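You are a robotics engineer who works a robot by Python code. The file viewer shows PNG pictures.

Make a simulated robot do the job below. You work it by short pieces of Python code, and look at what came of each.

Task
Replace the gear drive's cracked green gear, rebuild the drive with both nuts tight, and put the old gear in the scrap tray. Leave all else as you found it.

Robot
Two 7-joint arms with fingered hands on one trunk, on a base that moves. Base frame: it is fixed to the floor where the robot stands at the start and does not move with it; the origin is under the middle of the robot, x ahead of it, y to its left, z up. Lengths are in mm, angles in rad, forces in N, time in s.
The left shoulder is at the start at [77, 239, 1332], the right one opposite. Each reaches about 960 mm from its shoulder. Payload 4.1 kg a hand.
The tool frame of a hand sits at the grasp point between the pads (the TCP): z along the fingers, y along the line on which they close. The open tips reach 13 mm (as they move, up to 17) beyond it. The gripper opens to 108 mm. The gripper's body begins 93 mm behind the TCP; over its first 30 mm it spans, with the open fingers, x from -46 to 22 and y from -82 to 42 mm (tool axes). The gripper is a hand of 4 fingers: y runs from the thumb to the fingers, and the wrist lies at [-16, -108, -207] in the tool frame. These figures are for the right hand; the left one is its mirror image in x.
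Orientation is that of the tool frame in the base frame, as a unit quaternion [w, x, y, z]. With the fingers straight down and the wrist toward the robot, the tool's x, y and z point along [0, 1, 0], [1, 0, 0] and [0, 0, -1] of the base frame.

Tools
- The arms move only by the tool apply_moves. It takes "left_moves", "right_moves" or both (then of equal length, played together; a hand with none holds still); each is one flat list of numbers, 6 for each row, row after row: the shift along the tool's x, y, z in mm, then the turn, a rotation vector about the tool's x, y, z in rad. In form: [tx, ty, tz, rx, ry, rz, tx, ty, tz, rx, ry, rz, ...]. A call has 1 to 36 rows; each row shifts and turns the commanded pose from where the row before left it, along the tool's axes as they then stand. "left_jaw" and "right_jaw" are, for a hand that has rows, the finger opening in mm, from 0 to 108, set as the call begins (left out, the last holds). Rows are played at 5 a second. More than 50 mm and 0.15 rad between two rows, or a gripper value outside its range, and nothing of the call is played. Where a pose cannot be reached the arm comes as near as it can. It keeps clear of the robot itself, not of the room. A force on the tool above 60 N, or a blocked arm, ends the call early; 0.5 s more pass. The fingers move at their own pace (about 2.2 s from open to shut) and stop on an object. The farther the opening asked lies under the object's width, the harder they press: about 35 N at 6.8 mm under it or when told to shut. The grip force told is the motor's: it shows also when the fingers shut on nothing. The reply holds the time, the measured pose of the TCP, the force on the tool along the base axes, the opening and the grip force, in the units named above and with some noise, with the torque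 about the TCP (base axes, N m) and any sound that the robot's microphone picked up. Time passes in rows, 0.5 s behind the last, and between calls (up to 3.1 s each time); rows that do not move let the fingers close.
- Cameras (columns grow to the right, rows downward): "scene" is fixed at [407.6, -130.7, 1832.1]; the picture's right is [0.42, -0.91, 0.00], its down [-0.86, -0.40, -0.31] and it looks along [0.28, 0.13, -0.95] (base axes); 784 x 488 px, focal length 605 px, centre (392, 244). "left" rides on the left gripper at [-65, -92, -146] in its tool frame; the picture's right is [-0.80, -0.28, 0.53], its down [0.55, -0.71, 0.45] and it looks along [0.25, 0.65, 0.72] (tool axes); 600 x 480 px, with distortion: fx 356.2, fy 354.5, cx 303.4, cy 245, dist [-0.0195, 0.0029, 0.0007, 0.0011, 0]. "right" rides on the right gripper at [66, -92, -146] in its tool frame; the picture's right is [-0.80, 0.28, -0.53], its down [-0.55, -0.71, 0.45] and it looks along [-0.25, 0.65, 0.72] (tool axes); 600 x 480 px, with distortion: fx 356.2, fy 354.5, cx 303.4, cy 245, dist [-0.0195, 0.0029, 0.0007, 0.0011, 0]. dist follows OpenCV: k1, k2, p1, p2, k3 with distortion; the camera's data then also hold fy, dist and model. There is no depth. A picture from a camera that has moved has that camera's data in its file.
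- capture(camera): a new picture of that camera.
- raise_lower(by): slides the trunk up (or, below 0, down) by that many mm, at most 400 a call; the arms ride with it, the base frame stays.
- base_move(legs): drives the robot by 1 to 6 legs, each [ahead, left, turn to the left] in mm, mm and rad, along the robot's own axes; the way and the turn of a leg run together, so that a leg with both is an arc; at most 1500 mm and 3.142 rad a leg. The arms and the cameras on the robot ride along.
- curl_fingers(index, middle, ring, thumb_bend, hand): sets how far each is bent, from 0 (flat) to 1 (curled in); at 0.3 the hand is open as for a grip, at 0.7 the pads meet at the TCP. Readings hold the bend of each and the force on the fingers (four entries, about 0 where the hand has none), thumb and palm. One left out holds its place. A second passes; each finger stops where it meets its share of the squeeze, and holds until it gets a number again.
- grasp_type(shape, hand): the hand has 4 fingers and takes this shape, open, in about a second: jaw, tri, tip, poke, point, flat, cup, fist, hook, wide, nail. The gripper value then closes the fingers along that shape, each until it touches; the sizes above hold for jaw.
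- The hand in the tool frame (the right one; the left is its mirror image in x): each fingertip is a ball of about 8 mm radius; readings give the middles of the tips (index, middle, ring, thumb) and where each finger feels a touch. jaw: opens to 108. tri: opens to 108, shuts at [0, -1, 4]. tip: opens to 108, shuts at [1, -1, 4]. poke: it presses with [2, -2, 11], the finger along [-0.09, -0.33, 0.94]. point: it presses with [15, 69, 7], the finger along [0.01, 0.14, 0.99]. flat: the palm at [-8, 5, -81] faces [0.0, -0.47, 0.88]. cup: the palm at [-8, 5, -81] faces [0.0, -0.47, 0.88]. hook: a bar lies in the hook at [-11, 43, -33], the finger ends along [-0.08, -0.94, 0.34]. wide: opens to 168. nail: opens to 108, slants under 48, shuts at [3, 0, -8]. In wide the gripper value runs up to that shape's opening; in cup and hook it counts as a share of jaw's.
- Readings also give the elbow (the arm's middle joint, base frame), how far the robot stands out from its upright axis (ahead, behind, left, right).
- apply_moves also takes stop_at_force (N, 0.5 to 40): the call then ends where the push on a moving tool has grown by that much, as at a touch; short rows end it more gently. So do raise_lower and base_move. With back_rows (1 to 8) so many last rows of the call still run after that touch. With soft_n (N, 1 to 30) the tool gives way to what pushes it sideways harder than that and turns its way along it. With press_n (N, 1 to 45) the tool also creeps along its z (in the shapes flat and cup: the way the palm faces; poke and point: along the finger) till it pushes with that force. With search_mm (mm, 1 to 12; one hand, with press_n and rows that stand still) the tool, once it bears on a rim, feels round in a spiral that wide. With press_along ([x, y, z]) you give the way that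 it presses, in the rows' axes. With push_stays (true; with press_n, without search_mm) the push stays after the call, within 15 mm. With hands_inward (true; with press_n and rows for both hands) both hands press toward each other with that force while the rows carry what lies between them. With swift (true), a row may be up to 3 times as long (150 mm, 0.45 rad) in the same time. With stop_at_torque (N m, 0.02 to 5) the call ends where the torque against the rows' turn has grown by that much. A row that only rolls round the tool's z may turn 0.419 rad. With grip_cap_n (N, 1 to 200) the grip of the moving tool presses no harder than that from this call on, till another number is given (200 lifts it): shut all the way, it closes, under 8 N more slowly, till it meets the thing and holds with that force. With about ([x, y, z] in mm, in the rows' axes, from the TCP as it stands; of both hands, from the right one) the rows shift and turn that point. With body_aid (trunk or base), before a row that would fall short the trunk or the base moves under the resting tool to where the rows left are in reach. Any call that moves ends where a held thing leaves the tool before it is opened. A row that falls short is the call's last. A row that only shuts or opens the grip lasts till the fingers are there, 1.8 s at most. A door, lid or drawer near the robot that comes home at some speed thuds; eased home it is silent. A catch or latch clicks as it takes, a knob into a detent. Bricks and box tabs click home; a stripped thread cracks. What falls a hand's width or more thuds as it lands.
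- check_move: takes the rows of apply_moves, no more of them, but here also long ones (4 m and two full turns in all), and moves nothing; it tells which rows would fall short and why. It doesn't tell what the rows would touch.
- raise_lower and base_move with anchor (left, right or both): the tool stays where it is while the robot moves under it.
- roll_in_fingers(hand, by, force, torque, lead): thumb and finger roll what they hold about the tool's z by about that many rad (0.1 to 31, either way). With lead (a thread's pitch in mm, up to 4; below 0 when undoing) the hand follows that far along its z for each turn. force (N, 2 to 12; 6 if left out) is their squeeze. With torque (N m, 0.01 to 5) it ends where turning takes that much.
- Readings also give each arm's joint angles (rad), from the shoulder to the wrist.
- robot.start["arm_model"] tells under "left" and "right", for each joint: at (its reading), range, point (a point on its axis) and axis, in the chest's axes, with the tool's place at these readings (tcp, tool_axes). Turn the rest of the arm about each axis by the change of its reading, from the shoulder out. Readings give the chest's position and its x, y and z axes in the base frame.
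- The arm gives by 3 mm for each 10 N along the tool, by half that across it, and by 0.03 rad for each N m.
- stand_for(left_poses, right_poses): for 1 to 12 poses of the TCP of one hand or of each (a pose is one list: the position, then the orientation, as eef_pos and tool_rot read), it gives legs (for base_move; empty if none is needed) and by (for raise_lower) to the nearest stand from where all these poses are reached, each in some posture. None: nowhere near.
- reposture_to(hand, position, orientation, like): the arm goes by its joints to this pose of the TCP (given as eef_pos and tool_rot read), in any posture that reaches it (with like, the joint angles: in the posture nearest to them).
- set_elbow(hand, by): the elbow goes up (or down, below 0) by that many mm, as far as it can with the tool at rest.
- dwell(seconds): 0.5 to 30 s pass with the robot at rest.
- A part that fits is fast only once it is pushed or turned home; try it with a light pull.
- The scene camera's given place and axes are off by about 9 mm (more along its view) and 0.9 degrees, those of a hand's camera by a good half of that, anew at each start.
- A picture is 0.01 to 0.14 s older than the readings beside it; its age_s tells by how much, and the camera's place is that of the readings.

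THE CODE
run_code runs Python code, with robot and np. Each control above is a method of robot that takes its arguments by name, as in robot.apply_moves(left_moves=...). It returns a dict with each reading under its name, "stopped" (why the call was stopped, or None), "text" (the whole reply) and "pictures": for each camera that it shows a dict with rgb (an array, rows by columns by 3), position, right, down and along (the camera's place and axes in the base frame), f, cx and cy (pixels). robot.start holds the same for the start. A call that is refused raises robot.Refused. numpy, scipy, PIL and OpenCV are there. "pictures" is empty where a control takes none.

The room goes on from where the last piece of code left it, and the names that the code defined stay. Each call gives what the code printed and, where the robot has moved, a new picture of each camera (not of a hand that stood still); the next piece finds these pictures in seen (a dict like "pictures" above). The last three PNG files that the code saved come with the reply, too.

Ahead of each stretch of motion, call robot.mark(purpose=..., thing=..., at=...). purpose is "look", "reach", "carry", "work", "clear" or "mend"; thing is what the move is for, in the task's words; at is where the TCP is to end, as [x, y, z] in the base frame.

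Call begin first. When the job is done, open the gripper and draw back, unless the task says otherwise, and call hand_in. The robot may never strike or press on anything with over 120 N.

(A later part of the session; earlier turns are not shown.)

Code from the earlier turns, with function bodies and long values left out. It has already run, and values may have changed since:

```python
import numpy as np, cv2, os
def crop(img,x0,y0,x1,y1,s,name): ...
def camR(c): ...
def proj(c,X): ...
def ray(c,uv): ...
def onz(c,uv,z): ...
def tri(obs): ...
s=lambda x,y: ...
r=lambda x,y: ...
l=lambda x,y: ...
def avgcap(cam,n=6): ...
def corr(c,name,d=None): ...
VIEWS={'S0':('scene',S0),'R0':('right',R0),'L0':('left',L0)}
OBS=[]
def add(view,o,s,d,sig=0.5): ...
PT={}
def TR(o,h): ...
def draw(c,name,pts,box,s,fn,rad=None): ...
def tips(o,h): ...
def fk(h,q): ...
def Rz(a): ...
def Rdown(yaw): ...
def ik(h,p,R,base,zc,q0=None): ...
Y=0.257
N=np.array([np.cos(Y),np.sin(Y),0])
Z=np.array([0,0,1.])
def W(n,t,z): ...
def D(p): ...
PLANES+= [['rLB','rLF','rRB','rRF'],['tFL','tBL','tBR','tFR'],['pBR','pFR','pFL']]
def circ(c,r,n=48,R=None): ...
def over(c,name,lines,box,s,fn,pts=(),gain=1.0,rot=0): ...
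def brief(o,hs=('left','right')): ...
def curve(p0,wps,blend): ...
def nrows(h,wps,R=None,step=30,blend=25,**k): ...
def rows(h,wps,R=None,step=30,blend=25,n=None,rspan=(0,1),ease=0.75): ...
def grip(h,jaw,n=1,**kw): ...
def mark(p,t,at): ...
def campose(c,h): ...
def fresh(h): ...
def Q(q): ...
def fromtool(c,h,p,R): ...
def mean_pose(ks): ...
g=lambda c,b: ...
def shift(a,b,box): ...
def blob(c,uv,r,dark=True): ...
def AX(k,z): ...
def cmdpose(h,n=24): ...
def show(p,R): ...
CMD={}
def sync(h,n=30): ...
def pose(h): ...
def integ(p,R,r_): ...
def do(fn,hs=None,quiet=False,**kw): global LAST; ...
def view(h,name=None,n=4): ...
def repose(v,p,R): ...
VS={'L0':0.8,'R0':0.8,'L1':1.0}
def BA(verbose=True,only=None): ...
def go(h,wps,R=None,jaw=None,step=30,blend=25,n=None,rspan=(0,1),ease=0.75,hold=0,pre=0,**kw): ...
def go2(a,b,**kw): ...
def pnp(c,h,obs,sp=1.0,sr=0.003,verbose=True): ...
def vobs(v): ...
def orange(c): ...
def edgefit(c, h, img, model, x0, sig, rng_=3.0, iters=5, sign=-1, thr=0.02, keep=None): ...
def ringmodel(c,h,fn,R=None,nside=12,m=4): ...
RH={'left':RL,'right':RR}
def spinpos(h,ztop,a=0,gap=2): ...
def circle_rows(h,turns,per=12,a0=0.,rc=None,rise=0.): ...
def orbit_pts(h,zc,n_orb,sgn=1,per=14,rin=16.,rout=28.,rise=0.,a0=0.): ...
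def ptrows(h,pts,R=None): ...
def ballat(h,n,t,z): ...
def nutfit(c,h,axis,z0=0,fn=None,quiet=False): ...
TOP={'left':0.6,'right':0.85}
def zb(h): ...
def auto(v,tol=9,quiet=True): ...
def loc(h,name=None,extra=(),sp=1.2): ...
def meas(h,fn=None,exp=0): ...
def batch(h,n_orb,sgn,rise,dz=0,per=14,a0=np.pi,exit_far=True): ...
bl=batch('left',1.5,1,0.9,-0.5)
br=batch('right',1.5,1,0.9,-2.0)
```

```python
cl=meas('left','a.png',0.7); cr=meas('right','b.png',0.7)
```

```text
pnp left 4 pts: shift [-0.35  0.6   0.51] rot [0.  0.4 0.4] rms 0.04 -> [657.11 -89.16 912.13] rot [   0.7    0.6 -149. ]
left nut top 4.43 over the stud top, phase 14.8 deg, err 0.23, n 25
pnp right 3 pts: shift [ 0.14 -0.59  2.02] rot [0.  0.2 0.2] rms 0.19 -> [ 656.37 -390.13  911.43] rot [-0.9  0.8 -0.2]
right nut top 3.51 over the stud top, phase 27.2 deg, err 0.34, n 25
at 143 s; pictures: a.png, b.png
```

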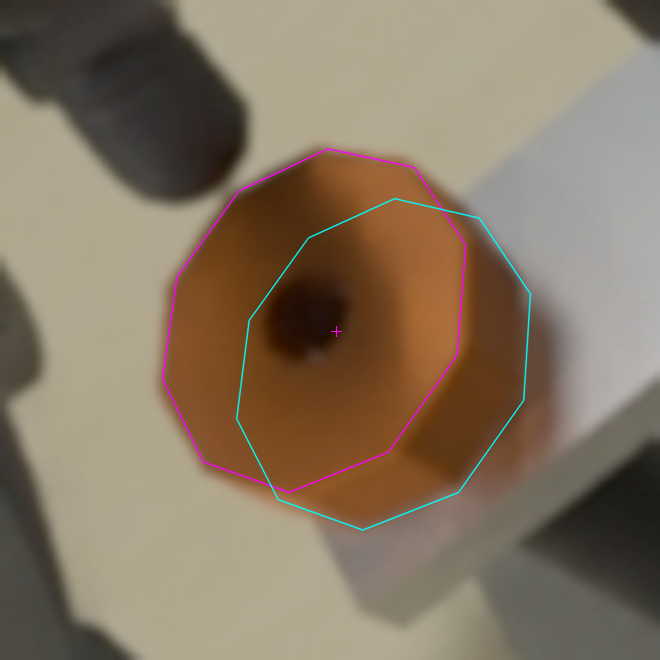

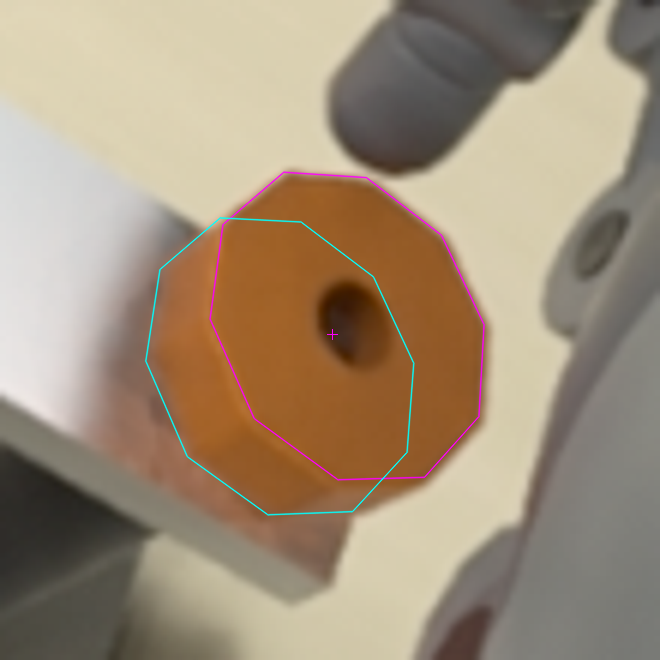

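```python
def adopt(h,c,w=1.0):
    p,R=CMD[h]; CMD[h]=(p+w*(c['tp']-p),R)
for h in('left','right'): print(h,'query',show(*cmdpose(h)))
adopt('left',cl); adopt('right',cr)
PIN={'left':np.array([0.9,0,0]),'right':np.array([-0.5,0,0])}
def nutgrip(h,ztop):
    c=PT['nutL' if h=='left' else 'nutR'].copy(); c[2]=ztop-0.3; return c-RH[h]@PIN[h]
ZN=PT['nutL'][2]; NUTFREE={'left':ZN+4.4,'right':ZN+3.9}
gl=nutgrip('left',NUTFREE['left']); gr=nutgrip('right',NUTFREE['right'])
mark('reach','both nuts',gr)
o=go2(dict(wps=[gl],jaw=42,step=5),dict(wps=[gr],jaw=42,step=5))
o=do('apply_moves',left_moves=[0.]*6,right_moves=[0.]*6,left_jaw=0,right_jaw=0,grip_cap_n=10)
NUTPOSE={h:pose(h) for h in('left','right')}
cl=loc('left'); cr=loc('right'); NUTVIEW={'left':cl,'right':cr}
mark('work','both nuts',gr+20*Z)
o=go2(dict(wps=[gl+20*Z],step=5),dict(wps=[gr+20*Z],step=5),stop_at_force=4)
```

```text
left query [657.42 -89.43 912.36] rot [  -2.6   -3.  -148.9]
right query [ 656.58 -390.49  912.33] rot [ 1.2 -2.2 -0.7]
t 144.8 stopped: None
  left ntz [666.61 -99.09 910.2 ] rot(n,t,z) [   0    0 -149] F(n,t,z) [ 1.12  0.33 -0.9 ] Tq [0. 0. 0.] w 41.5 g 0.0
    ff [0.1, 0.0, 0.0, 0.0, 0.0, 0.1] tips [[-1.4, 24.9, 4.3], [10.6, -3.8, -51.9], [26.2, -8.3, -60.0], [1.7, -28.0, 1.9]] q [0.211, 0.213, -0.915, 2.115, -0.188, -1.627, 0.822]
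  right ntz [ 666.49 -389.5   910.  ] rot(n,t,z) [-3  0  0] F(n,t,z) [ 0.29 -0.49 -0.5 ] Tq [ 0.    0.   -0.03] w 42.0 g 0.0
    ff [0.0, 0.0, 0.0, 0.0, 0.0, 0.0] tips [[-0.1, 29.8, 4.9], [-9.4, -4.2, -51.1], [-27.3, -8.2, -58.9], [-2.2, -30.0, 2.8]] q [-0.063, 0.525, -0.431, 2.309, 0.08, -1.456, 0.644]
  > left joints allow a turn about the tool's z of: [5.76, -0.873]
  > right joints allow a turn about the tool's z of: [1.396, -5.236]
  CMD left [666.64 -98.11 909.32] rot [   0.   -0. -150.]
  CMD right [ 666.54 -390.86  908.82] rot [ 0.  0. -0.]
t 146.3 stopped: None
  left ntz [666.68 -98.8  910.2 ] rot(n,t,z) [   0    0 -149] F(n,t,z) [ 1.11 -0.09  0.  ] Tq [ 0.04 -0.01 -0.01] w 27.1 g 10.1
    ff [9.8, 0.0, 0.0, 0.1, 8.4, 0.1] tips [[-0.2, 21.0, 4.0], [9.6, -4.2, -56.6], [27.4, -7.5, -64.7], [1.0, -21.0, 2.9]] q [0.211, 0.215, -0.915, 2.115, -0.188, -1.625, 0.822]
  right ntz [ 666.73 -389.36  910.5 ] rot(n,t,z) [-3  0  0] F(n,t,z) [ 1.52 -0.5  -0.1 ] Tq [-0.02  0.01  0.01] w 25.3 g 9.5
    ff [9.8, 0.0, 0.0, 0.0, 8.5, 0.0] tips [[-0.4, 20.8, 5.7], [-8.7, -3.1, -56.4], [-26.8, -7.8, -65.1], [-1.1, -21.8, 3.3]] q [-0.063, 0.525, -0.431, 2.307, 0.08, -1.454, 0.644]
  > left_mean force: [0.3, 0.19, -0.06]
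  > left_touch: [[-0.4, 17.3, 4.4], -, -, [2.1, -14.6, 3.1]]
  > right_mean force: [0.81, 0.17, 0.15]
  > right_touch: [[-0.4, 14.9, 5.5], -, -, [0.0, -15.9, 3.1]]
  > left joints allow a turn about the tool's z of: [5.76, -0.873]
  > right joints allow a turn about the tool's z of: [1.396, -5.236]
  CMD left [666.64 -98.11 909.32] rot [   0.   -0. -150.]
  CMD right [ 666.54 -390.86  908.82] rot [ 0.  0. -0.]
pnp left 4 pts: shift [ 0.28 -0.62  0.39] rot [-0.6 -0.1  0.4] rms 0.03 -> [666.93 -98.73 909.71] rot [  -0.5   -0.4 -148.6]
pnp right 1 pts: shift [ 0.51 -0.25  0.15] rot [-0.2 -0.3  0. ] rms 0.02 -> [ 667.05 -391.11  908.97] rot [-1.5  0.4 -0.1]
t 148.0 stopped: None
  left ntz [666.6  -97.95 928.5 ] rot(n,t,z) [   0    0 -149] F(n,t,z) [ 0.64  0.87 -0.6 ] Tq [ 0.01 -0.01  0.  ] w 26.9 g 9.7
    ff [8.9, 0.0, 0.0, 0.0, 8.8, 0.0] tips [[-0.2, 21.0, 4.0], [8.9, -3.2, -63.0], [27.0, -5.6, -71.4], [1.0, -21.0, 2.9]] q [0.23, 0.199, -0.902, 2.154, -0.178, -1.686, 0.806]
  right ntz [ 667.2  -390.72  930.6 ] rot(n,t,z) [-3  0  0] F(n,t,z) [ 0.77 -0.2  -0.6 ] Tq [ 0.01 -0.01 -0.01] w 24.0 g 10.1
    ff [8.8, 0.1, 0.1, 0.1, 8.9, 0.0] tips [[-0.4, 20.8, 5.7], [-8.7, -3.9, -63.9], [-27.7, -4.3, -71.6], [-0.6, -22.1, 3.5]] q [-0.038, 0.534, -0.417, 2.351, 0.106, -1.517, 0.646]
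  > left_touch: [[0.4, 16.2, 3.7], -, -, [2.5, -15.6, 3.5]]
  > right_touch: [[-1.7, 15.5, 4.8], -, -, [-0.5, -16.4, 3.9]]
  > left joints allow a turn about the tool's z of: [5.76, -0.698]
  > right joints allow a turn about the tool's z of: [1.396, -5.236]
  CMD left [667.17 -98.38 929.45] rot [   0.   -0. -150.]
  CMD right [ 666.94 -390.78  929.79] rot [ 0.  0. -0.]
at 148 s; pictures: scene, right, left
```

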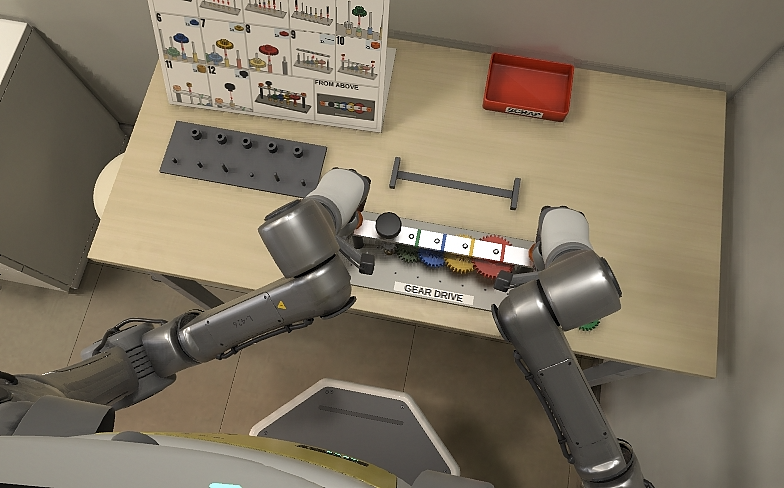

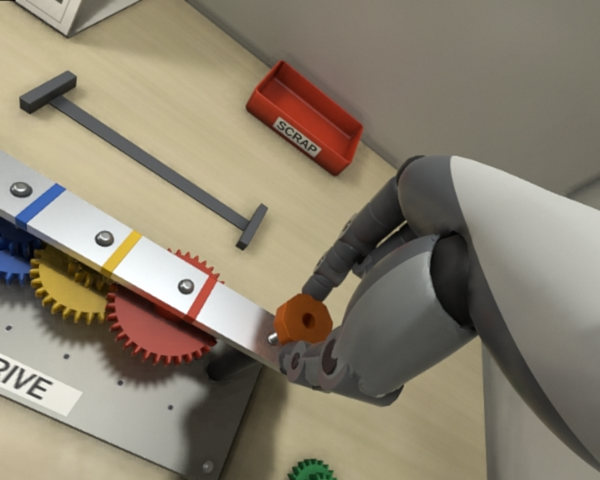

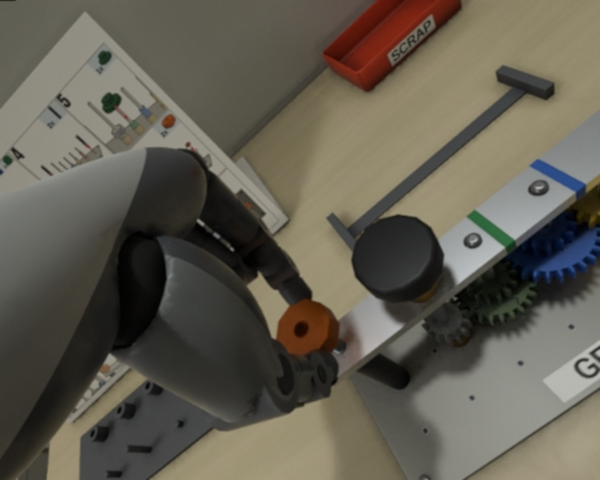

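```python
cl=loc('left','L9'); cr=loc('right','R9'); VS['L9']=VS['R9']=0.6
over(cl,'left',[],(260,270,380,390),6,'a.png',gain=1.4,pts=[PT['nutL']]); over(cr,'right',[],(240,270,360,390),6,'b.png',gain=1.2,pts=[PT['nutR']])
SPOT={'nutL':W(650,-15,0),'nutR':W(680,-465,0)}
mark('carry','both nuts',SPOT['nutR']+795*Z)
o=go2(dict(wps=[W(655,-25,932),SPOT['nutL']+860*Z,SPOT['nutL']+803*Z],blend=35),dict(wps=[W(677,-457,932),SPOT['nutR']+860*Z,SPOT['nutR']+803*Z],blend=35))
o=go('left',[SPOT['nutL']+788*Z],n=5,ease=0,stop_at_force=2.5)
o=go('right',[SPOT['nutR']+788*Z],n=5,ease=0,stop_at_force=2.5)
```

```text
pnp left 4 pts: shift [-0.76 -0.51 -0.29] rot [-0.5  0.6 -0.1] rms 0.03 -> [666.4  -98.89 929.16] rot [  -0.6    0.8 -149. ]
no landmarks
t 150.3 stopped: None
  left ntz [650.9  -15.66 802.9 ] rot(n,t,z) [   0    0 -149] F(n,t,z) [-0.02  0.32 -0.4 ] Tq [ 0.05 -0.   -0.02] w 27.2 g 10.2
    ff [9.3, 0.1, 0.1, 0.0, 9.1, 0.1] tips [[-0.2, 21.0, 4.0], [8.9, -3.2, -63.0], [27.0, -5.6, -71.4], [1.0, -21.0, 2.9]] q [0.01, 0.389, -0.85, 1.998, -0.195, -1.239, 0.819]
  right ntz [ 679.   -464.65  802.4 ] rot(n,t,z) [-3  0  0] F(n,t,z) [-0.12 -0.07  0.6 ] Tq [ 0.02 -0.04  0.  ] w 25.0 g 9.7
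    ff [9.1, 0.0, 0.0, 0.1, 9.1, 0.0] tips [[-0.4, 20.8, 5.7], [-8.7, -3.9, -63.9], [-27.7, -4.3, -71.6], [-0.6, -22.1, 3.5]] q [-0.155, 0.536, -0.332, 1.988, 0.147, -1.059, 0.511]
  > left_touch: [[0.0, 16.0, 4.4], -, -, [1.7, -15.1, 2.3]]
  > right_touch: [[-0.3, 14.2, 4.0], -, -, [-0.4, -16.0, 3.1]]
  > left joints allow a turn about the tool's z of: [5.411, -1.047]
  > right joints allow a turn about the tool's z of: [1.745, -5.061]
  CMD left [650. -15. 803.] rot [   0.   -0. -150.]
  CMD right [ 680. -465.  803.] rot [ 0.  0. -0.]
t 151.6 stopped: stopped in row 4 (left hand): the force on the tool changed by as much as was asked; the commanded pose now lies on the row's line, as far along as the tool got
  left ntz [650.01 -15.12 796.1 ] rot(n,t,z) [   0    0 -149] F(n,t,z) [ 0.4  -0.83 -1.1 ] Tq [ 0.   -0.02  0.04] w 27.5 g 10.0
    ff [9.3, 0.0, 0.0, 0.0, 9.2, 0.1] tips [[-0.2, 21.0, 4.0], [8.9, -3.2, -63.0], [27.0, -5.6, -71.4], [1.0, -21.0, 2.9]] q [0.005, 0.386, -0.85, 1.981, -0.204, -1.22, 0.822]
  > left_touch: [[-0.3, 16.8, 3.7], -, -, [1.9, -15.8, 2.7]]
  > right_touch: [[-1.4, 15.5, 3.9], -, -, [-0.1, -15.4, 2.9]]
  > left joints allow a turn about the tool's z of: [5.411, -1.047]
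  > stopped in row 4 (left hand): the force on the tool changed by as much as was asked; the commanded pose now lies on the row's line, as far along as the tool got
  CMD left [650.18 -15.4  796.06] rot [  -2.4   -0.9 -149.7]
t 152.9 stopped: stopped in row 4 (right hand): the force on the tool changed by as much as was asked; the commanded pose now lies on the row's line, as far along as the tool got
  right ntz [ 679.02 -464.96  797.7 ] rot(n,t,z) [-3  0  0] F(n,t,z) [-1.15 -0.84  0.3 ] Tq [0.01 0.03 0.01] w 25.7 g 9.9
    ff [9.1, 0.1, 0.1, 0.0, 9.3, 0.0] tips [[-0.7, 19.9, 4.2], [-8.7, -3.9, -63.9], [-27.7, -4.3, -71.6], [-0.6, -22.1, 3.5]] q [-0.157, 0.531, -0.332, 1.974, 0.141, -1.045, 0.51]
  > left_touch: [[0.3, 16.4, 3.7], -, -, [1.8, -14.4, 3.3]]
  > right_touch: [[-1.7, 14.8, 4.4], -, -, [0.1, -15.4, 2.5]]
  > right joints allow a turn about the tool's z of: [1.745, -5.061]
  > stopped in row 4 (right hand): the force on the tool changed by as much as was asked; the commanded pose now lies on the row's line, as far along as the tool got
  CMD right [ 679.73 -464.47  796.61] rot [ 0.  0. -0.]
at 153 s; pictures: scene, right, left, a.png, b.png
```

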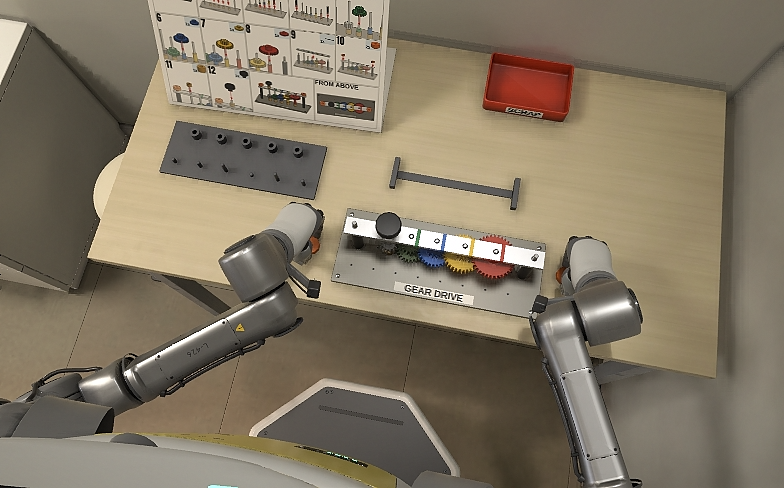

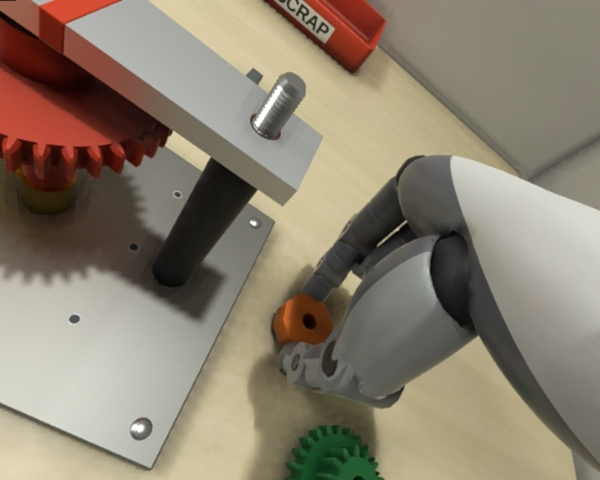

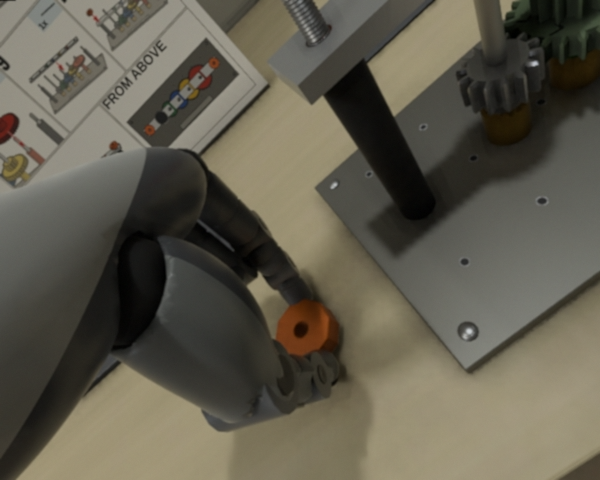

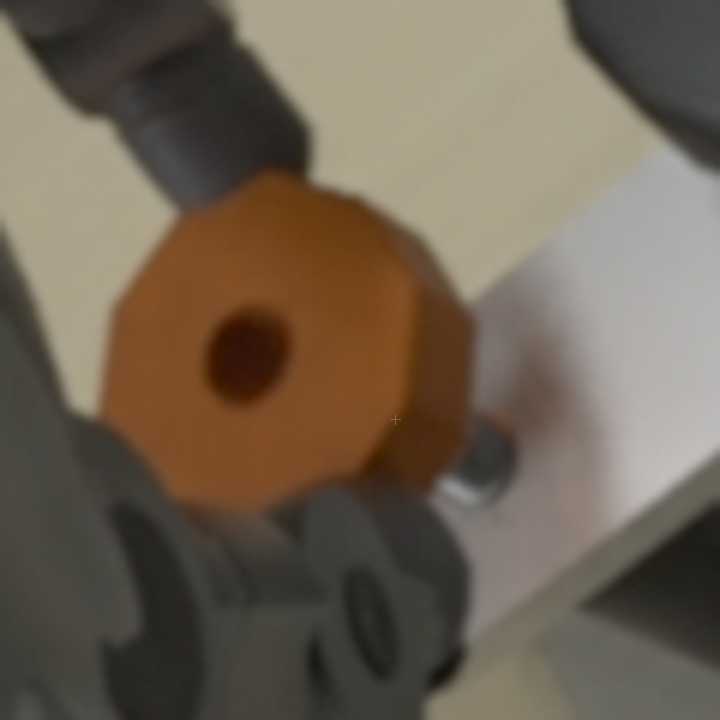

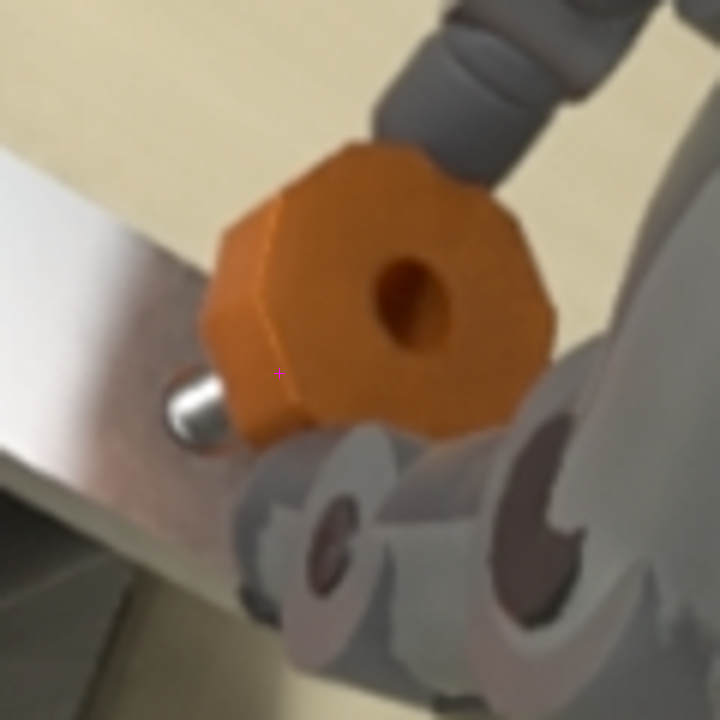

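```python
NUTSET={h:pose(h) for h in('left','right')}
L10=view('left','L10'); R10=view('right','R10'); VS['L10']=VS['R10']=0.6
pp=[PT[k] for k in PT]
over(R10,'right',[],(0,0,400,480),2.6,'a.png',gain=1.1,pts=pp)
over(L10,'left',[],(250,0,600,400),3,'b.png',gain=1.5,pts=pp)
over(R10,'right',[],(200,50,340,220),7,'c.png',gain=1.1,pts=pp)
```

```text
at 153 s; pictures: a.png, b.png, c.png
```

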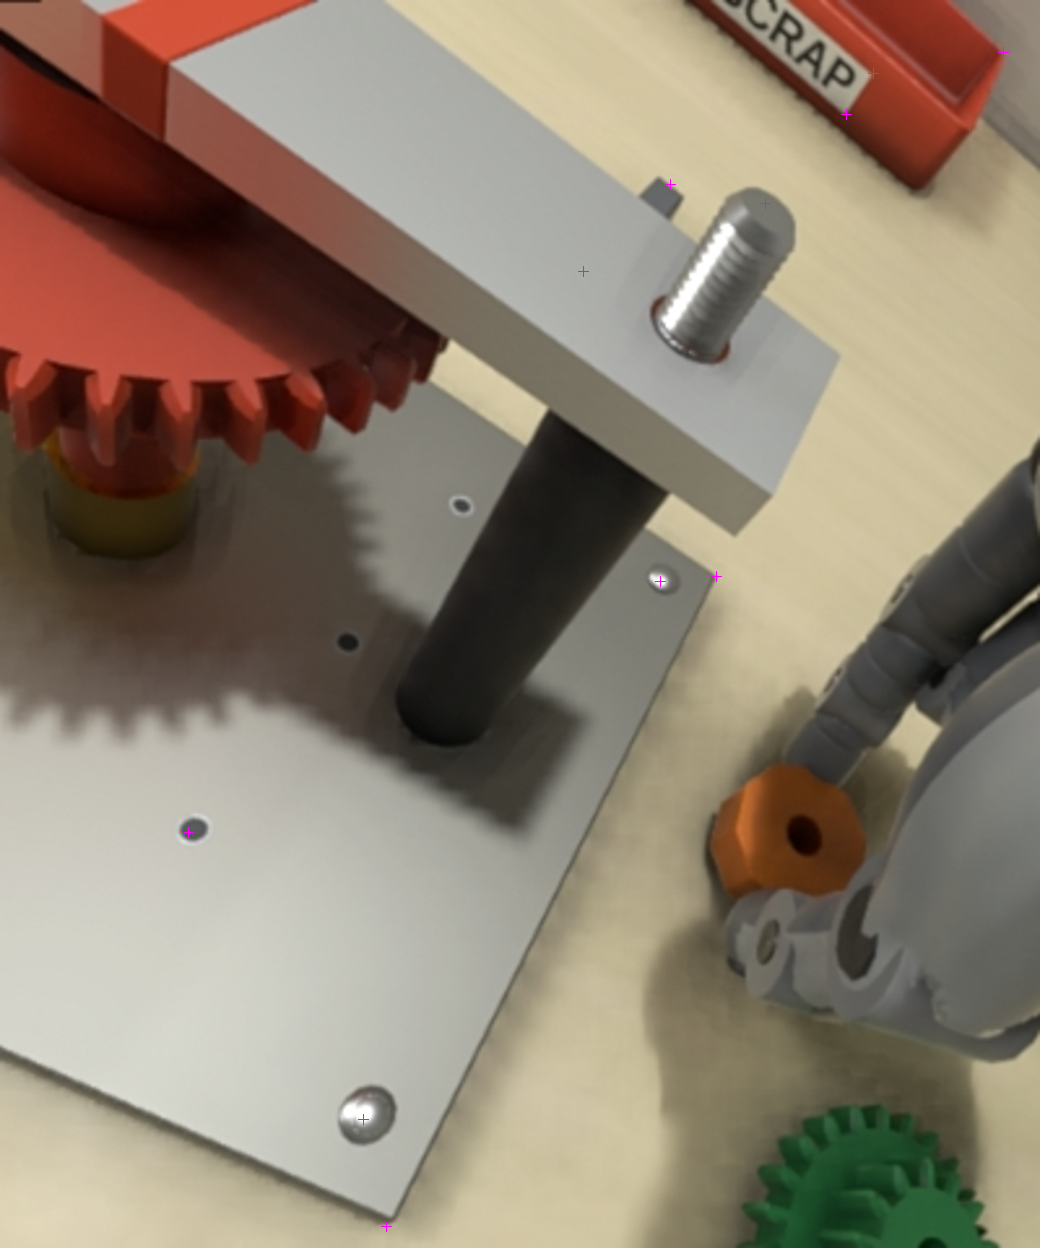

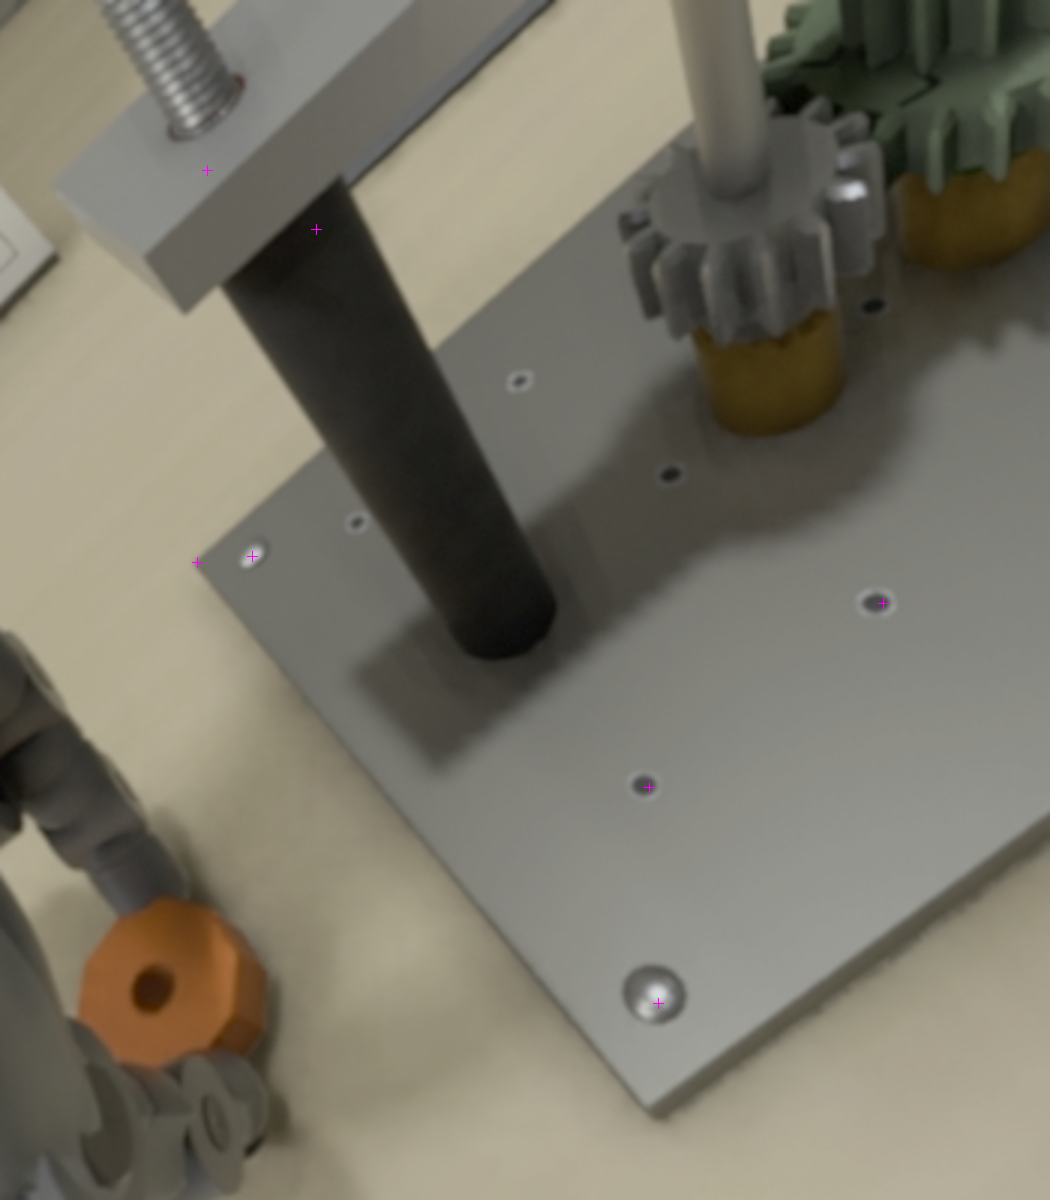

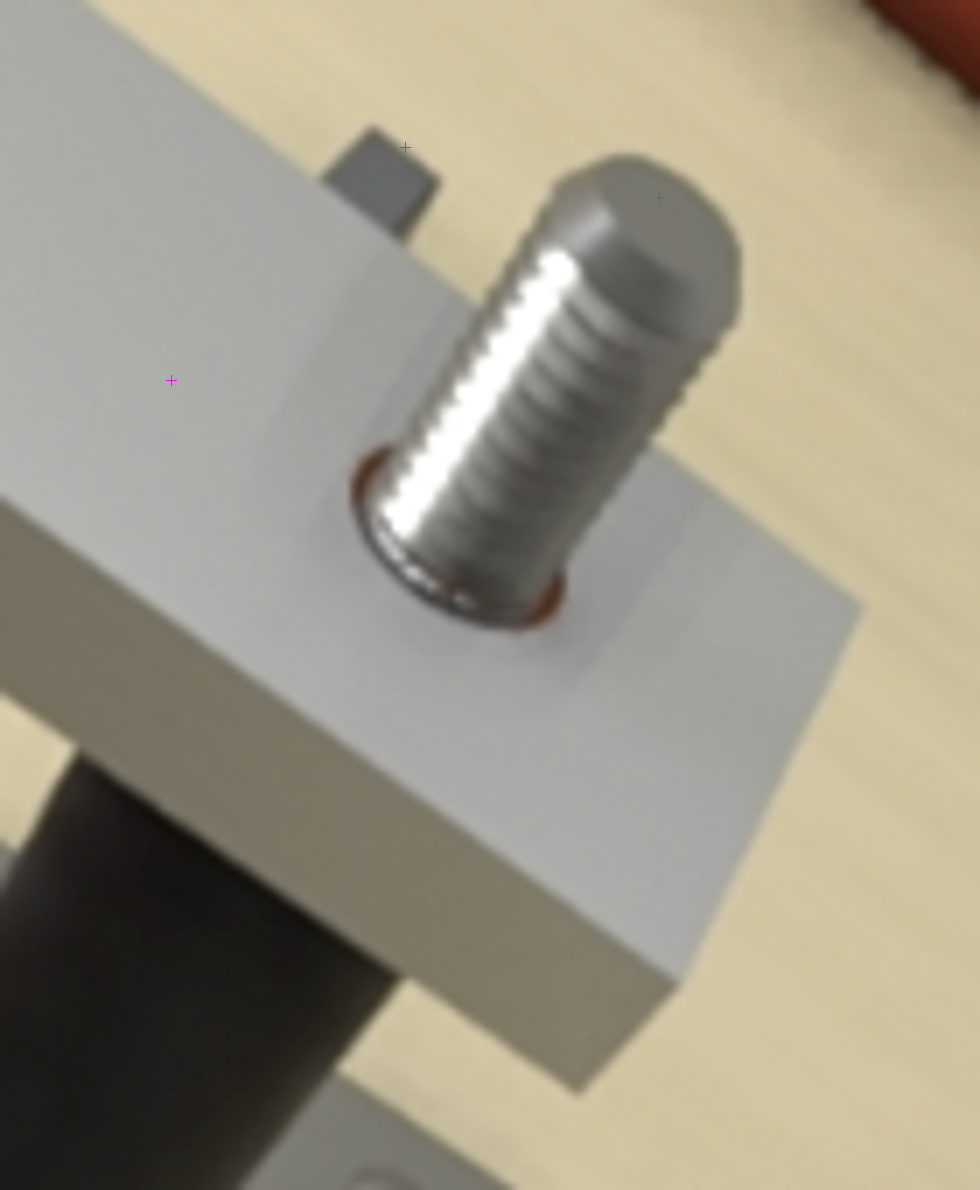

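```python
add('R10',(0,0),2.6,dict(h8=(193,829),scFR=(367,1113),scBR=(662,579),cBR=(717,575),cFR=(394,1216),sTR=(872,73),sBR=(849,113),g8=(347,642),k8=(461,505)))
add('R10',(200,50),7,dict(nutR=(665,210),rRB=(408,153)),0.8)
add('R5',(0,0),2.5,dict(g8=(547,851),k8=(647,797)))
add('L10',(250,0),3,dict(h1=(644,785),h2=(876,603),scFL=(654,993),scBL=(253,555),cBL=(196,562),g2=(671,474)))
add('L5',(310,200),4,dict(g2=(538,628)))
PLANES[0]+=['g8','k8','g2']
for v in ('R8','R7','R3','R9','L9'): 
    OBS[:]=[q for q in OBS if q[0]!=v]; VIEWS.pop(v)
sd=BA(only=['nutL','knob','grn','blu','yel','red','nutR','new','h1','h8','g2','g8','k8','cBL','cBR','cFR','scFL','scFR'])
R10p=pnp(R10,'right',vobs('R10')); L10p=pnp(L10,'left',vobs('L10'))
def onn(c,uv,n):
    d=ray(c,uv); return c['position']+d*(n-c['position']@N)/(d@N)
cc=corr(R10p,'right'); f=lambda x,y:(200+x/7,50+y/7)
print('hole centre on stud plane',D(onn(cc,f(458,536),D(PT['nutR'])[0])))
for z in(891,892,893): print(z,D(onz(cc,f(861,607),z)),D(onz(cc,f(680,982),z)))
print('lower corner',D(onn(cc,f(579,1094),652.5)),'upper',D(onn(cc,f(680,982),652.5)))
cc=corr(L10p,'left'); f=lambda x,y:(250+x/3,y/3)
print('left',D(onn(cc,f(147,257),652.7)),D(onn(cc,f(187,312),652.7)),D(onn(cc,f(205,105),666.7)))
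TS=dict(nutL=D(PT['nutL'])[1],inp=-153.3,grn=-191.3,blu=-233.4,yel=-279.5,red=-329.5,nutR=D(PT['nutR'])[1])
def AX(k,z): return W(666.6,TS[k],z)
over(L10p,'left',[circ(AX('inp',821.5),16),circ(AX('inp',821.5),4),circ(AX('inp',806),16),circ(AX('inp',789.5),10),circ(AX('grn',819),26),circ(AX('grn',811),26),circ(AX('grn',789.5),10)],(430,0,600,160),6.5,'a.png',gain=1.6)
over(R10p,'right',[circ(AX('red',857),38),circ(AX('red',849),38),circ(AX('red',857),12),circ(AX('red',789.5),10),circ(AX('red',806),10)],(0,0,200,230),5,'b.png',gain=1.2)
```

```text
S0 rms 0.21 [] 
R0 rms 0.32 [] [-0.1  1.2 -0.2  2.1  0.6 -0.6]
L0 rms 0.36 [('knob', [-1.5, 0.1])] [-0.3 -0.4  0.2  0.8 -0.3  0.2]
R1 rms 0.23 [] [ 0.1  0.   0.4 -0.   2.   0. ]
L1 rms 0.26 [] [ 0.6 -0.3 -1.3  0.7  0.4 -0.2]
L2 rms 0.25 [] [ 0.  -0.1 -0.  -0.  -0.3  1.4]
L3 rms 0.13 [] [-0.1 -0.1  0.   0.5 -0.1  0.5]
L4 rms 0.08 [] [0.  0.1 0.  0.2 0.3 0.8]
L5 rms 0.18 [] [ 0.   0.   0.3 -0.3 -0.9 -1.7]
R2 rms 0.26 [] [ 0.1 -0.1  0.   0.2  0.6  0.6]
L6 rms 0.20 [] [-0.2 -0.2  0.1 -0.  -1.1 -0.5]
L7 rms 0.24 [] [ 0.   0.5 -0.5 -0.3  0.7 -0.2]
R4 rms 0.08 [] [-0.6 -0.4  0.1  0.1 -0.2  0.4]
R5 rms 0.25 [] [ 0.1 -0.1 -0.6 -1.8 -1.5 -0.4]
R6 rms 0.09 [] [-0.7 -0.  -0.5 -0.3 -1.4  0.5]
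L8 rms 0.10 [] [ 0.3  0.4 -0.  -0.9  0.2 -0.4]
L10 rms 0.14 [] [ 0.1  0.3 -0.6 -0.2  0.2  0. ]
R10 rms 0.24 [] [-0.   0.  -0.6 -0.5 -0.3 -0.1]
scene [-1.99  4.76  5.91] [-0.22 -0.77 -0.59] sd [2.75 2.78 1.96] [0.15 0.15 0.11]
left [ 0.65 -2.79  4.85] [ 0.37 -0.51  0.02] sd [0.62 0.54 1.17] [0.09 0.11 0.09]
right [-1.05 -2.37 -8.37] [ 0.01 -0.1   0.4 ] sd [0.63 0.59 1.2 ] [0.1  0.1  0.09]
nutL [667.24 -97.01 904.66] [0.87 0.63 1.07]
knob [ 666.44 -153.07  930.77] [1.07 0.66 1.61]
grn [ 666.9  -191.25  890.17] [0.87 0.54 1.08]
blu [ 667.01 -233.41  890.18] [0.89 0.51 1.08]
yel [ 667.1  -279.58  890.25] [0.91 0.51 1.08]
red [ 667.06 -329.79  890.26] [0.95 0.52 1.09]
nutR [ 666.97 -391.62  904.63] [0.97 0.53 1.05]
new [ 614.97 -508.69  804.81] [1.84 0.9  2.43]
h1 [627.87 -91.74 788.72] [0.86 0.64 1.17]
h8 [ 627.47 -371.89  788.85] [0.95 0.54 1.17]
g2 [ 668.02 -132.02  788.76] [0.93 0.62 1.17]
g8 [ 667.31 -371.83  788.75] [1.   0.56 1.17]
k8 [ 707.45 -371.89  788.74] [1.06 0.58 1.17]
cBL [731.88 -62.73 788.7 ] [1.   0.74 1.17]
cBR [ 731.64 -426.63  788.72] [1.13 0.61 1.17]
cFR [ 593.38 -426.03  788.67] [0.98 0.61 1.17]
scFL [604.02 -72.55 787.94] [0.87 0.68 1.24]
scFR [ 603.68 -415.83  787.86] [0.97 0.59 1.24]
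pnp right 11 pts: shift [-0.54  0.16  0.36] rot [-0.1  0.7 -0.1] rms 0.23 -> [ 679.2  -464.31  796.97] rot [-1.1  0.9 -0.5]
pnp left 6 pts: shift [-0.72  0.07  0.3 ] rot [-0.5 -0.  -0.2] rms 0.12 -> [649.45 -15.33 796.36] rot [  -1.5   -0.1 -148.8]
hole centre on stud plane [ 666.97 -391.9   888.33]
891 [ 676.45 -407.15  891.  ] [ 650.05 -407.16  891.  ]
892 [ 674.86 -406.92  892.  ] [ 648.91 -406.93  892.  ]
893 [ 673.26 -406.7   893.  ] [ 647.77 -406.7   893.  ]
lower corner [ 652.5  -407.72  881.08] upper [ 652.5  -407.65  888.85]
left [652.7  -80.89 888.71] [652.7  -80.95 881.38] [666.7  -96.53 889.29]
at 153 s; pictures: a.png, b.png
```

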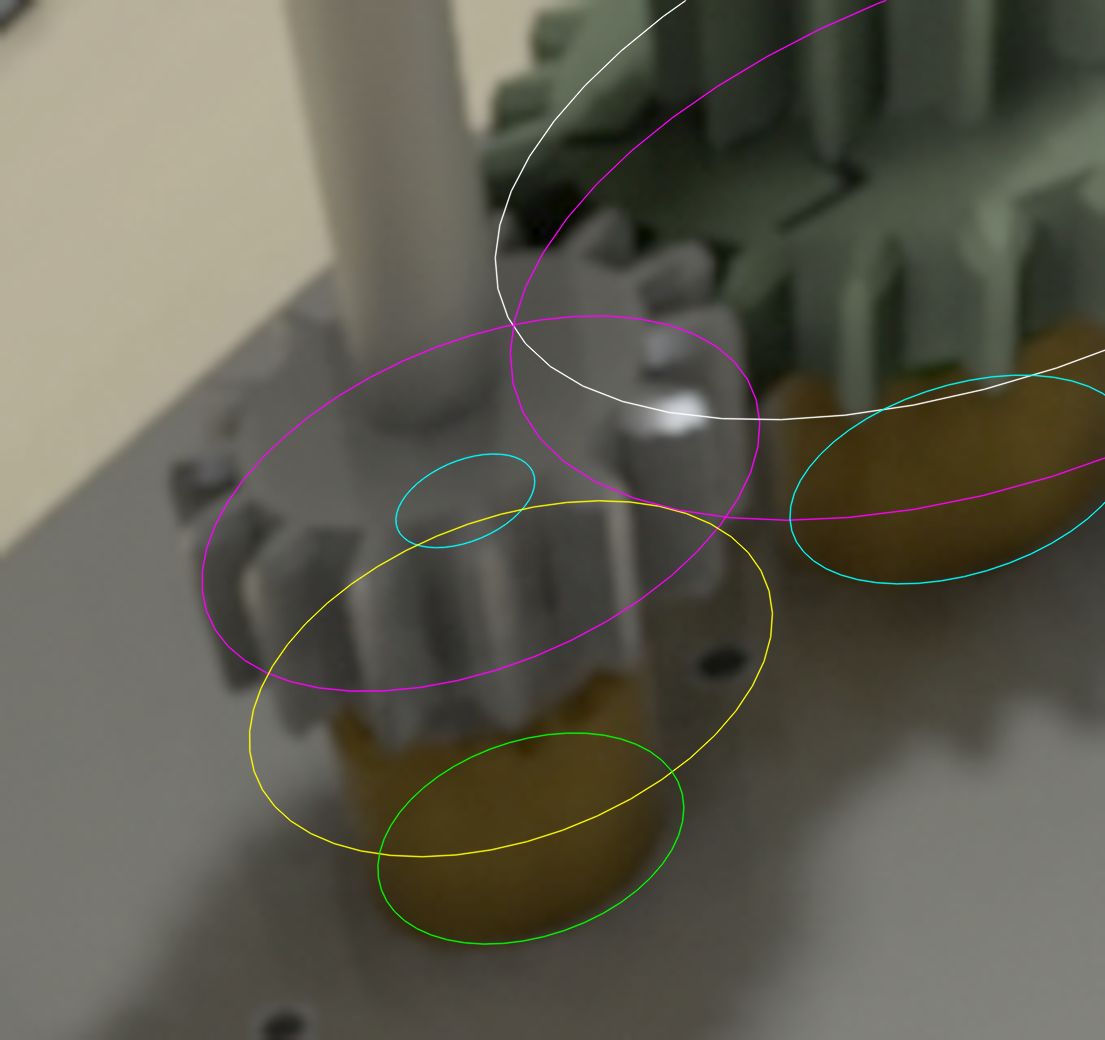

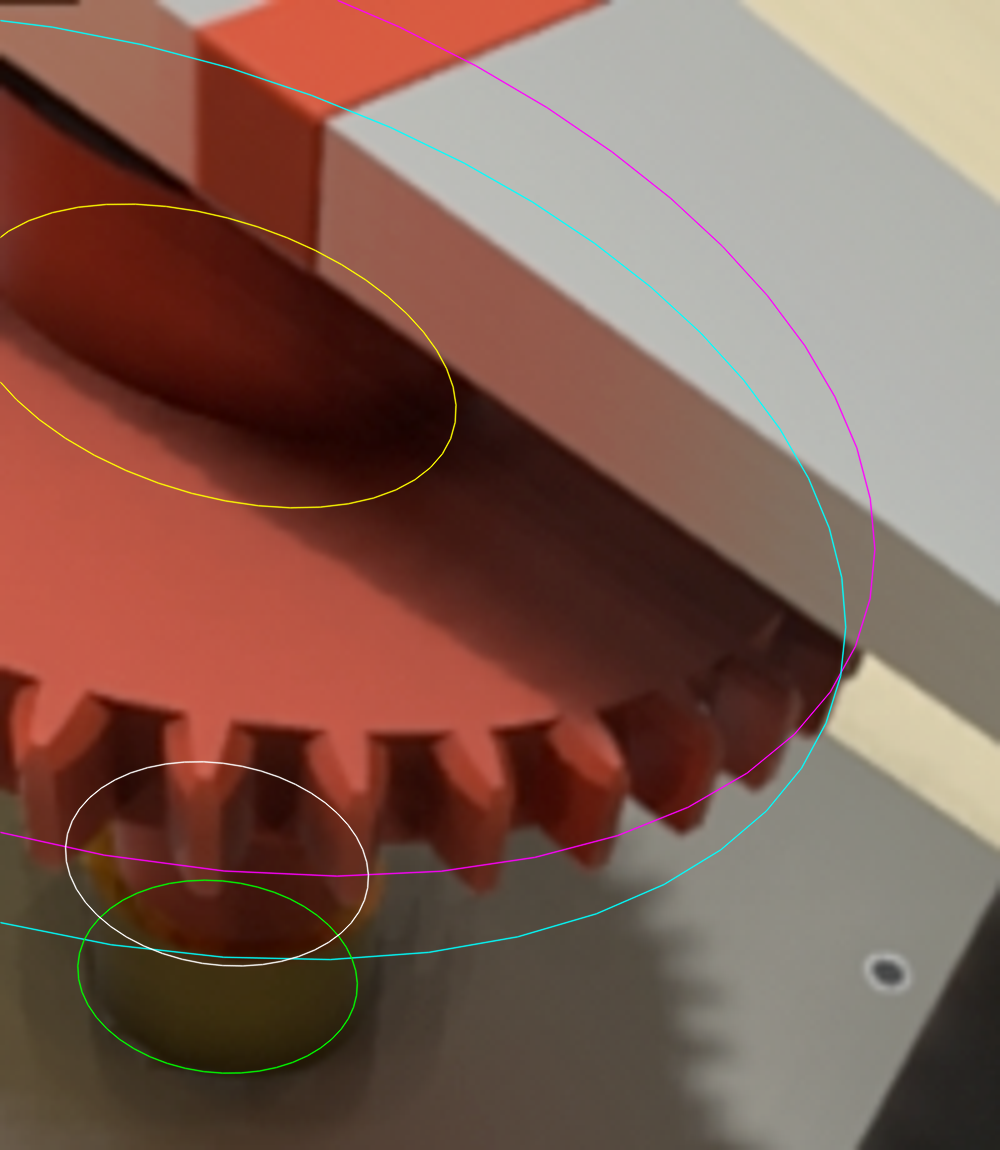

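```python
cc=corr(L10p,'left'); print('plate edge',D(onn(cc,f(650,1105),593.6)),D(onn(cc,f(660,1121),593.6)))
def AX(k,z): return W(667.0,TS[k],z)
TS=dict(nutL=-97.0,inp=-153.2,grn=-191.25,blu=-233.4,yel=-279.5,red=-329.7,nutR=-391.6)
BR_T=-214.5
pl,_=pose('left'); pr,_=pose('right')
mark('reach','bridge',W(667,BR_T,887.5))
o=go2(dict(wps=[pl+60*Z,W(655,-40,955),W(667,BR_T,958)],R=Rdown(Y),jaw=48,pre=2,blend=45,rspan=(0.3,1)),dict(wps=[pr+50*Z,W(667,-462,945)],jaw=48,pre=2,blend=30))
o=do('grasp_type',shape='jaw',hand='left')
o=do('grasp_type',shape='tri',hand='right')
```

```text
plate edge [593.6  -62.69 787.03] [593.6  -62.07 778.17]
t 158.2 stopped: None
  left ntz [ 667.39 -215.31  956.8 ] rot(n,t,z) [ 0 -3  4] F(n,t,z) [-0.48  0.54 -0.2 ] Tq [-0.01 -0.02  0.02] w 47.5 g 0.2
    ff [0.1, 0.0, 0.1, 0.0, 0.1, 0.1] tips [[-0.4, 30.7, 4.2], [9.3, -3.8, -50.1], [27.9, -7.7, -59.7], [3.2, -31.9, 2.8]] q [0.436, -0.023, -1.07, 1.93, -0.25, -1.876, 1.107]
  right ntz [ 666.89 -461.16  945.6 ] rot(n,t,z) [-3  0  0] F(n,t,z) [ 0.3   0.34 -0.2 ] Tq [-0.01 -0.04  0.01] w 48.1 g 0.0
    ff [0.0, 0.0, 0.0, 0.0, 0.0, 0.0] tips [[0.2, 32.1, 4.7], [-9.1, -4.4, -50.8], [-27.0, -6.9, -59.9], [-2.9, -32.1, 2.7]] q [-0.096, 0.656, -0.237, 2.365, 0.297, -1.449, 0.585]
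  > left joints allow a turn about the tool's z of: [4.887, -0.175]
  > right joints allow a turn about the tool's z of: [0.873, -4.363]
  CMD left [ 667.  -214.5  958. ] rot [0. 0. 0.]
  CMD right [ 667. -462.  945.] rot [ 0.  0. -0.]
t 159.1 stopped: None
  left ntz [ 667.54 -215.14  956.6 ] rot(n,t,z) [ 0 -3  2] F(n,t,z) [-0.65  0.27  0.  ] Tq [-0.    0.02  0.01] w 103.1 g 0.1
    ff [0.1, 0.1, 0.0, 0.0, 0.0, 0.0] tips [[-9.3, 57.2, 4.8], [9.8, 56.4, 5.2], [29.8, 56.7, 1.2], [6.2, -61.1, 2.3]] q [0.436, -0.023, -1.068, 1.932, -0.25, -1.876, 1.107]
  CMD left [ 667.  -214.5  958. ] rot [0. 0. 0.]
t 160.0 stopped: None
  right ntz [ 667.1  -461.11  945.5 ] rot(n,t,z) [-3  0  0] F(n,t,z) [-1.18  0.62  0.4 ] Tq [-0.01 -0.02  0.  ] w 100.5 g 0.1
    ff [0.1, 0.0, 0.0, 0.0, 0.0, 0.1] tips [[10.0, 61.0, 4.2], [-10.0, 57.4, 3.9], [-27.0, -6.9, -59.9], [-6.8, -60.9, 2.3]] q [-0.096, 0.656, -0.237, 2.363, 0.297, -1.447, 0.585]
  CMD right [ 667. -462.  945.] rot [ 0.  0. -0.]
at 160 s; pictures: scene, right, left
```

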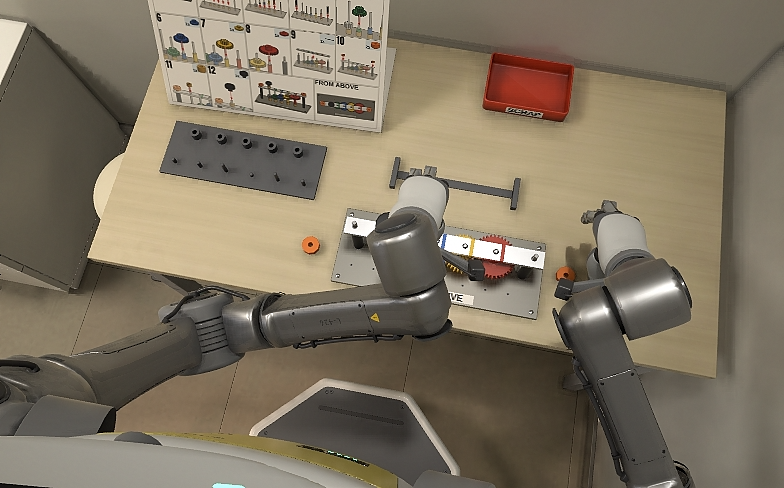

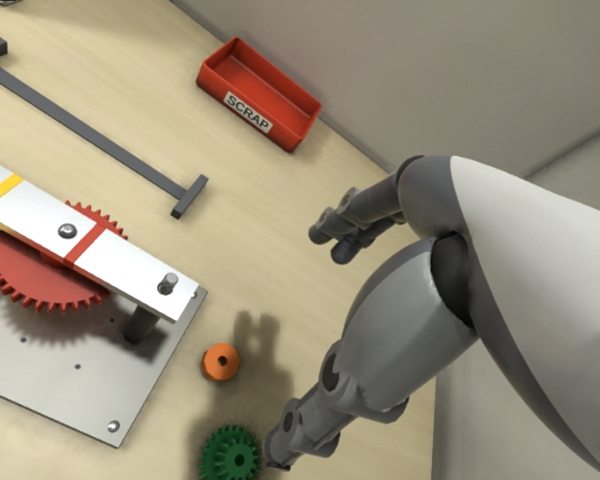

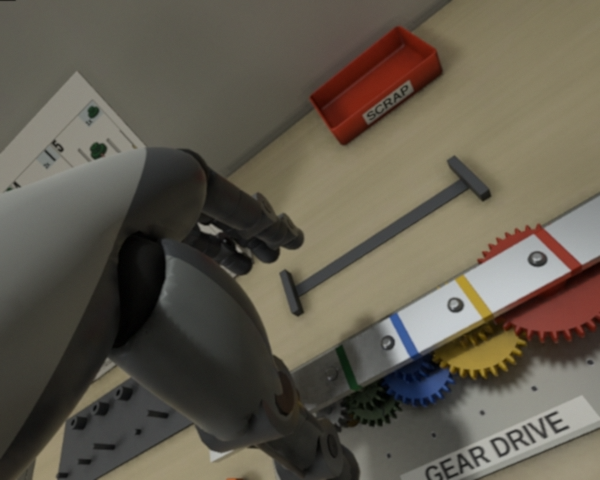

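```python
sync('left'); sync('right')
cl=loc('left','L11'); cr=loc('right','R11'); VS['L11']=VS['R11']=0.6
print(show(*pose('left')),show(*pose('right')))
adopt('left',cl,0.5)
gb=W(667,BR_T,887.3)
mark('reach','bridge',gb)
o=go('left',[gb],Rdown(Y),jaw=46,step=16)
o=grip('left',0,grip_cap_n=25,n=2)
```

```text
pnp left 4 pts: shift [ 0.19 -0.66 -0.77] rot [-1.1 -0.4  1.5] rms 0.07 -> [ 666.92 -215.29  957.38] rot [-0.6 -1.4  3.2]
no landmarks
[ 666.72 -214.63  958.15] rot [0. 0. 0.] [ 667.59 -461.8   945.24] rot [ 0.  0. -0.]
t 161.8 stopped: None
  left ntz [ 665.74 -215.29  889.4 ] rot(n,t,z) [ 1 -2  2] F(n,t,z) [ 0.1  -0.03  0.4 ] Tq [-0.   -0.01  0.  ] w 45.0 g 0.0
    ff [0.0, 0.0, 0.1, 0.0, 0.1, 0.0] tips [[-7.7, 29.9, 4.1], [9.4, 30.6, 4.4], [28.7, 31.1, 0.5], [2.0, -30.3, 3.2]] q [0.374, 0.026, -1.126, 1.81, -0.274, -1.7, 1.182]
  > left joints allow a turn about the tool's z of: [4.887, -0.175]
  CMD left [ 667.  -214.5  887.3] rot [ 0. -0.  0.]
t 163.7 stopped: None
  left ntz [ 667.15 -215.04  887.  ] rot(n,t,z) [ 1 -2  2] F(n,t,z) [-0.92  0.04  0.2 ] Tq [ 0.    0.01 -0.04] w 23.1 g 25.1
    ff [12.7, 6.5, 3.0, 0.0, 22.6, 0.1] tips [[-8.3, 20.0, 4.1], [8.9, 20.4, 4.1], [28.4, 21.2, 0.3], [-0.7, -17.9, 3.0]] q [0.372, 0.028, -1.124, 1.81, -0.272, -1.696, 1.18]
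  > left_mean force: [0.36, 0.2, 0.0]
  > left_touch: [[-8.1, 16.0, 4.1], [8.4, 15.9, 4.5], [28.2, 15.9, -0.3], [0.3, -12.2, 3.2]]
  > right_mean force: [-0.06, -0.14, -0.02]
  > left joints allow a turn about the tool's z of: [4.887, -0.175]
  CMD left [ 667.  -214.5  887.3] rot [ 0. -0.  0.]
at 164 s; pictures: scene, left
```

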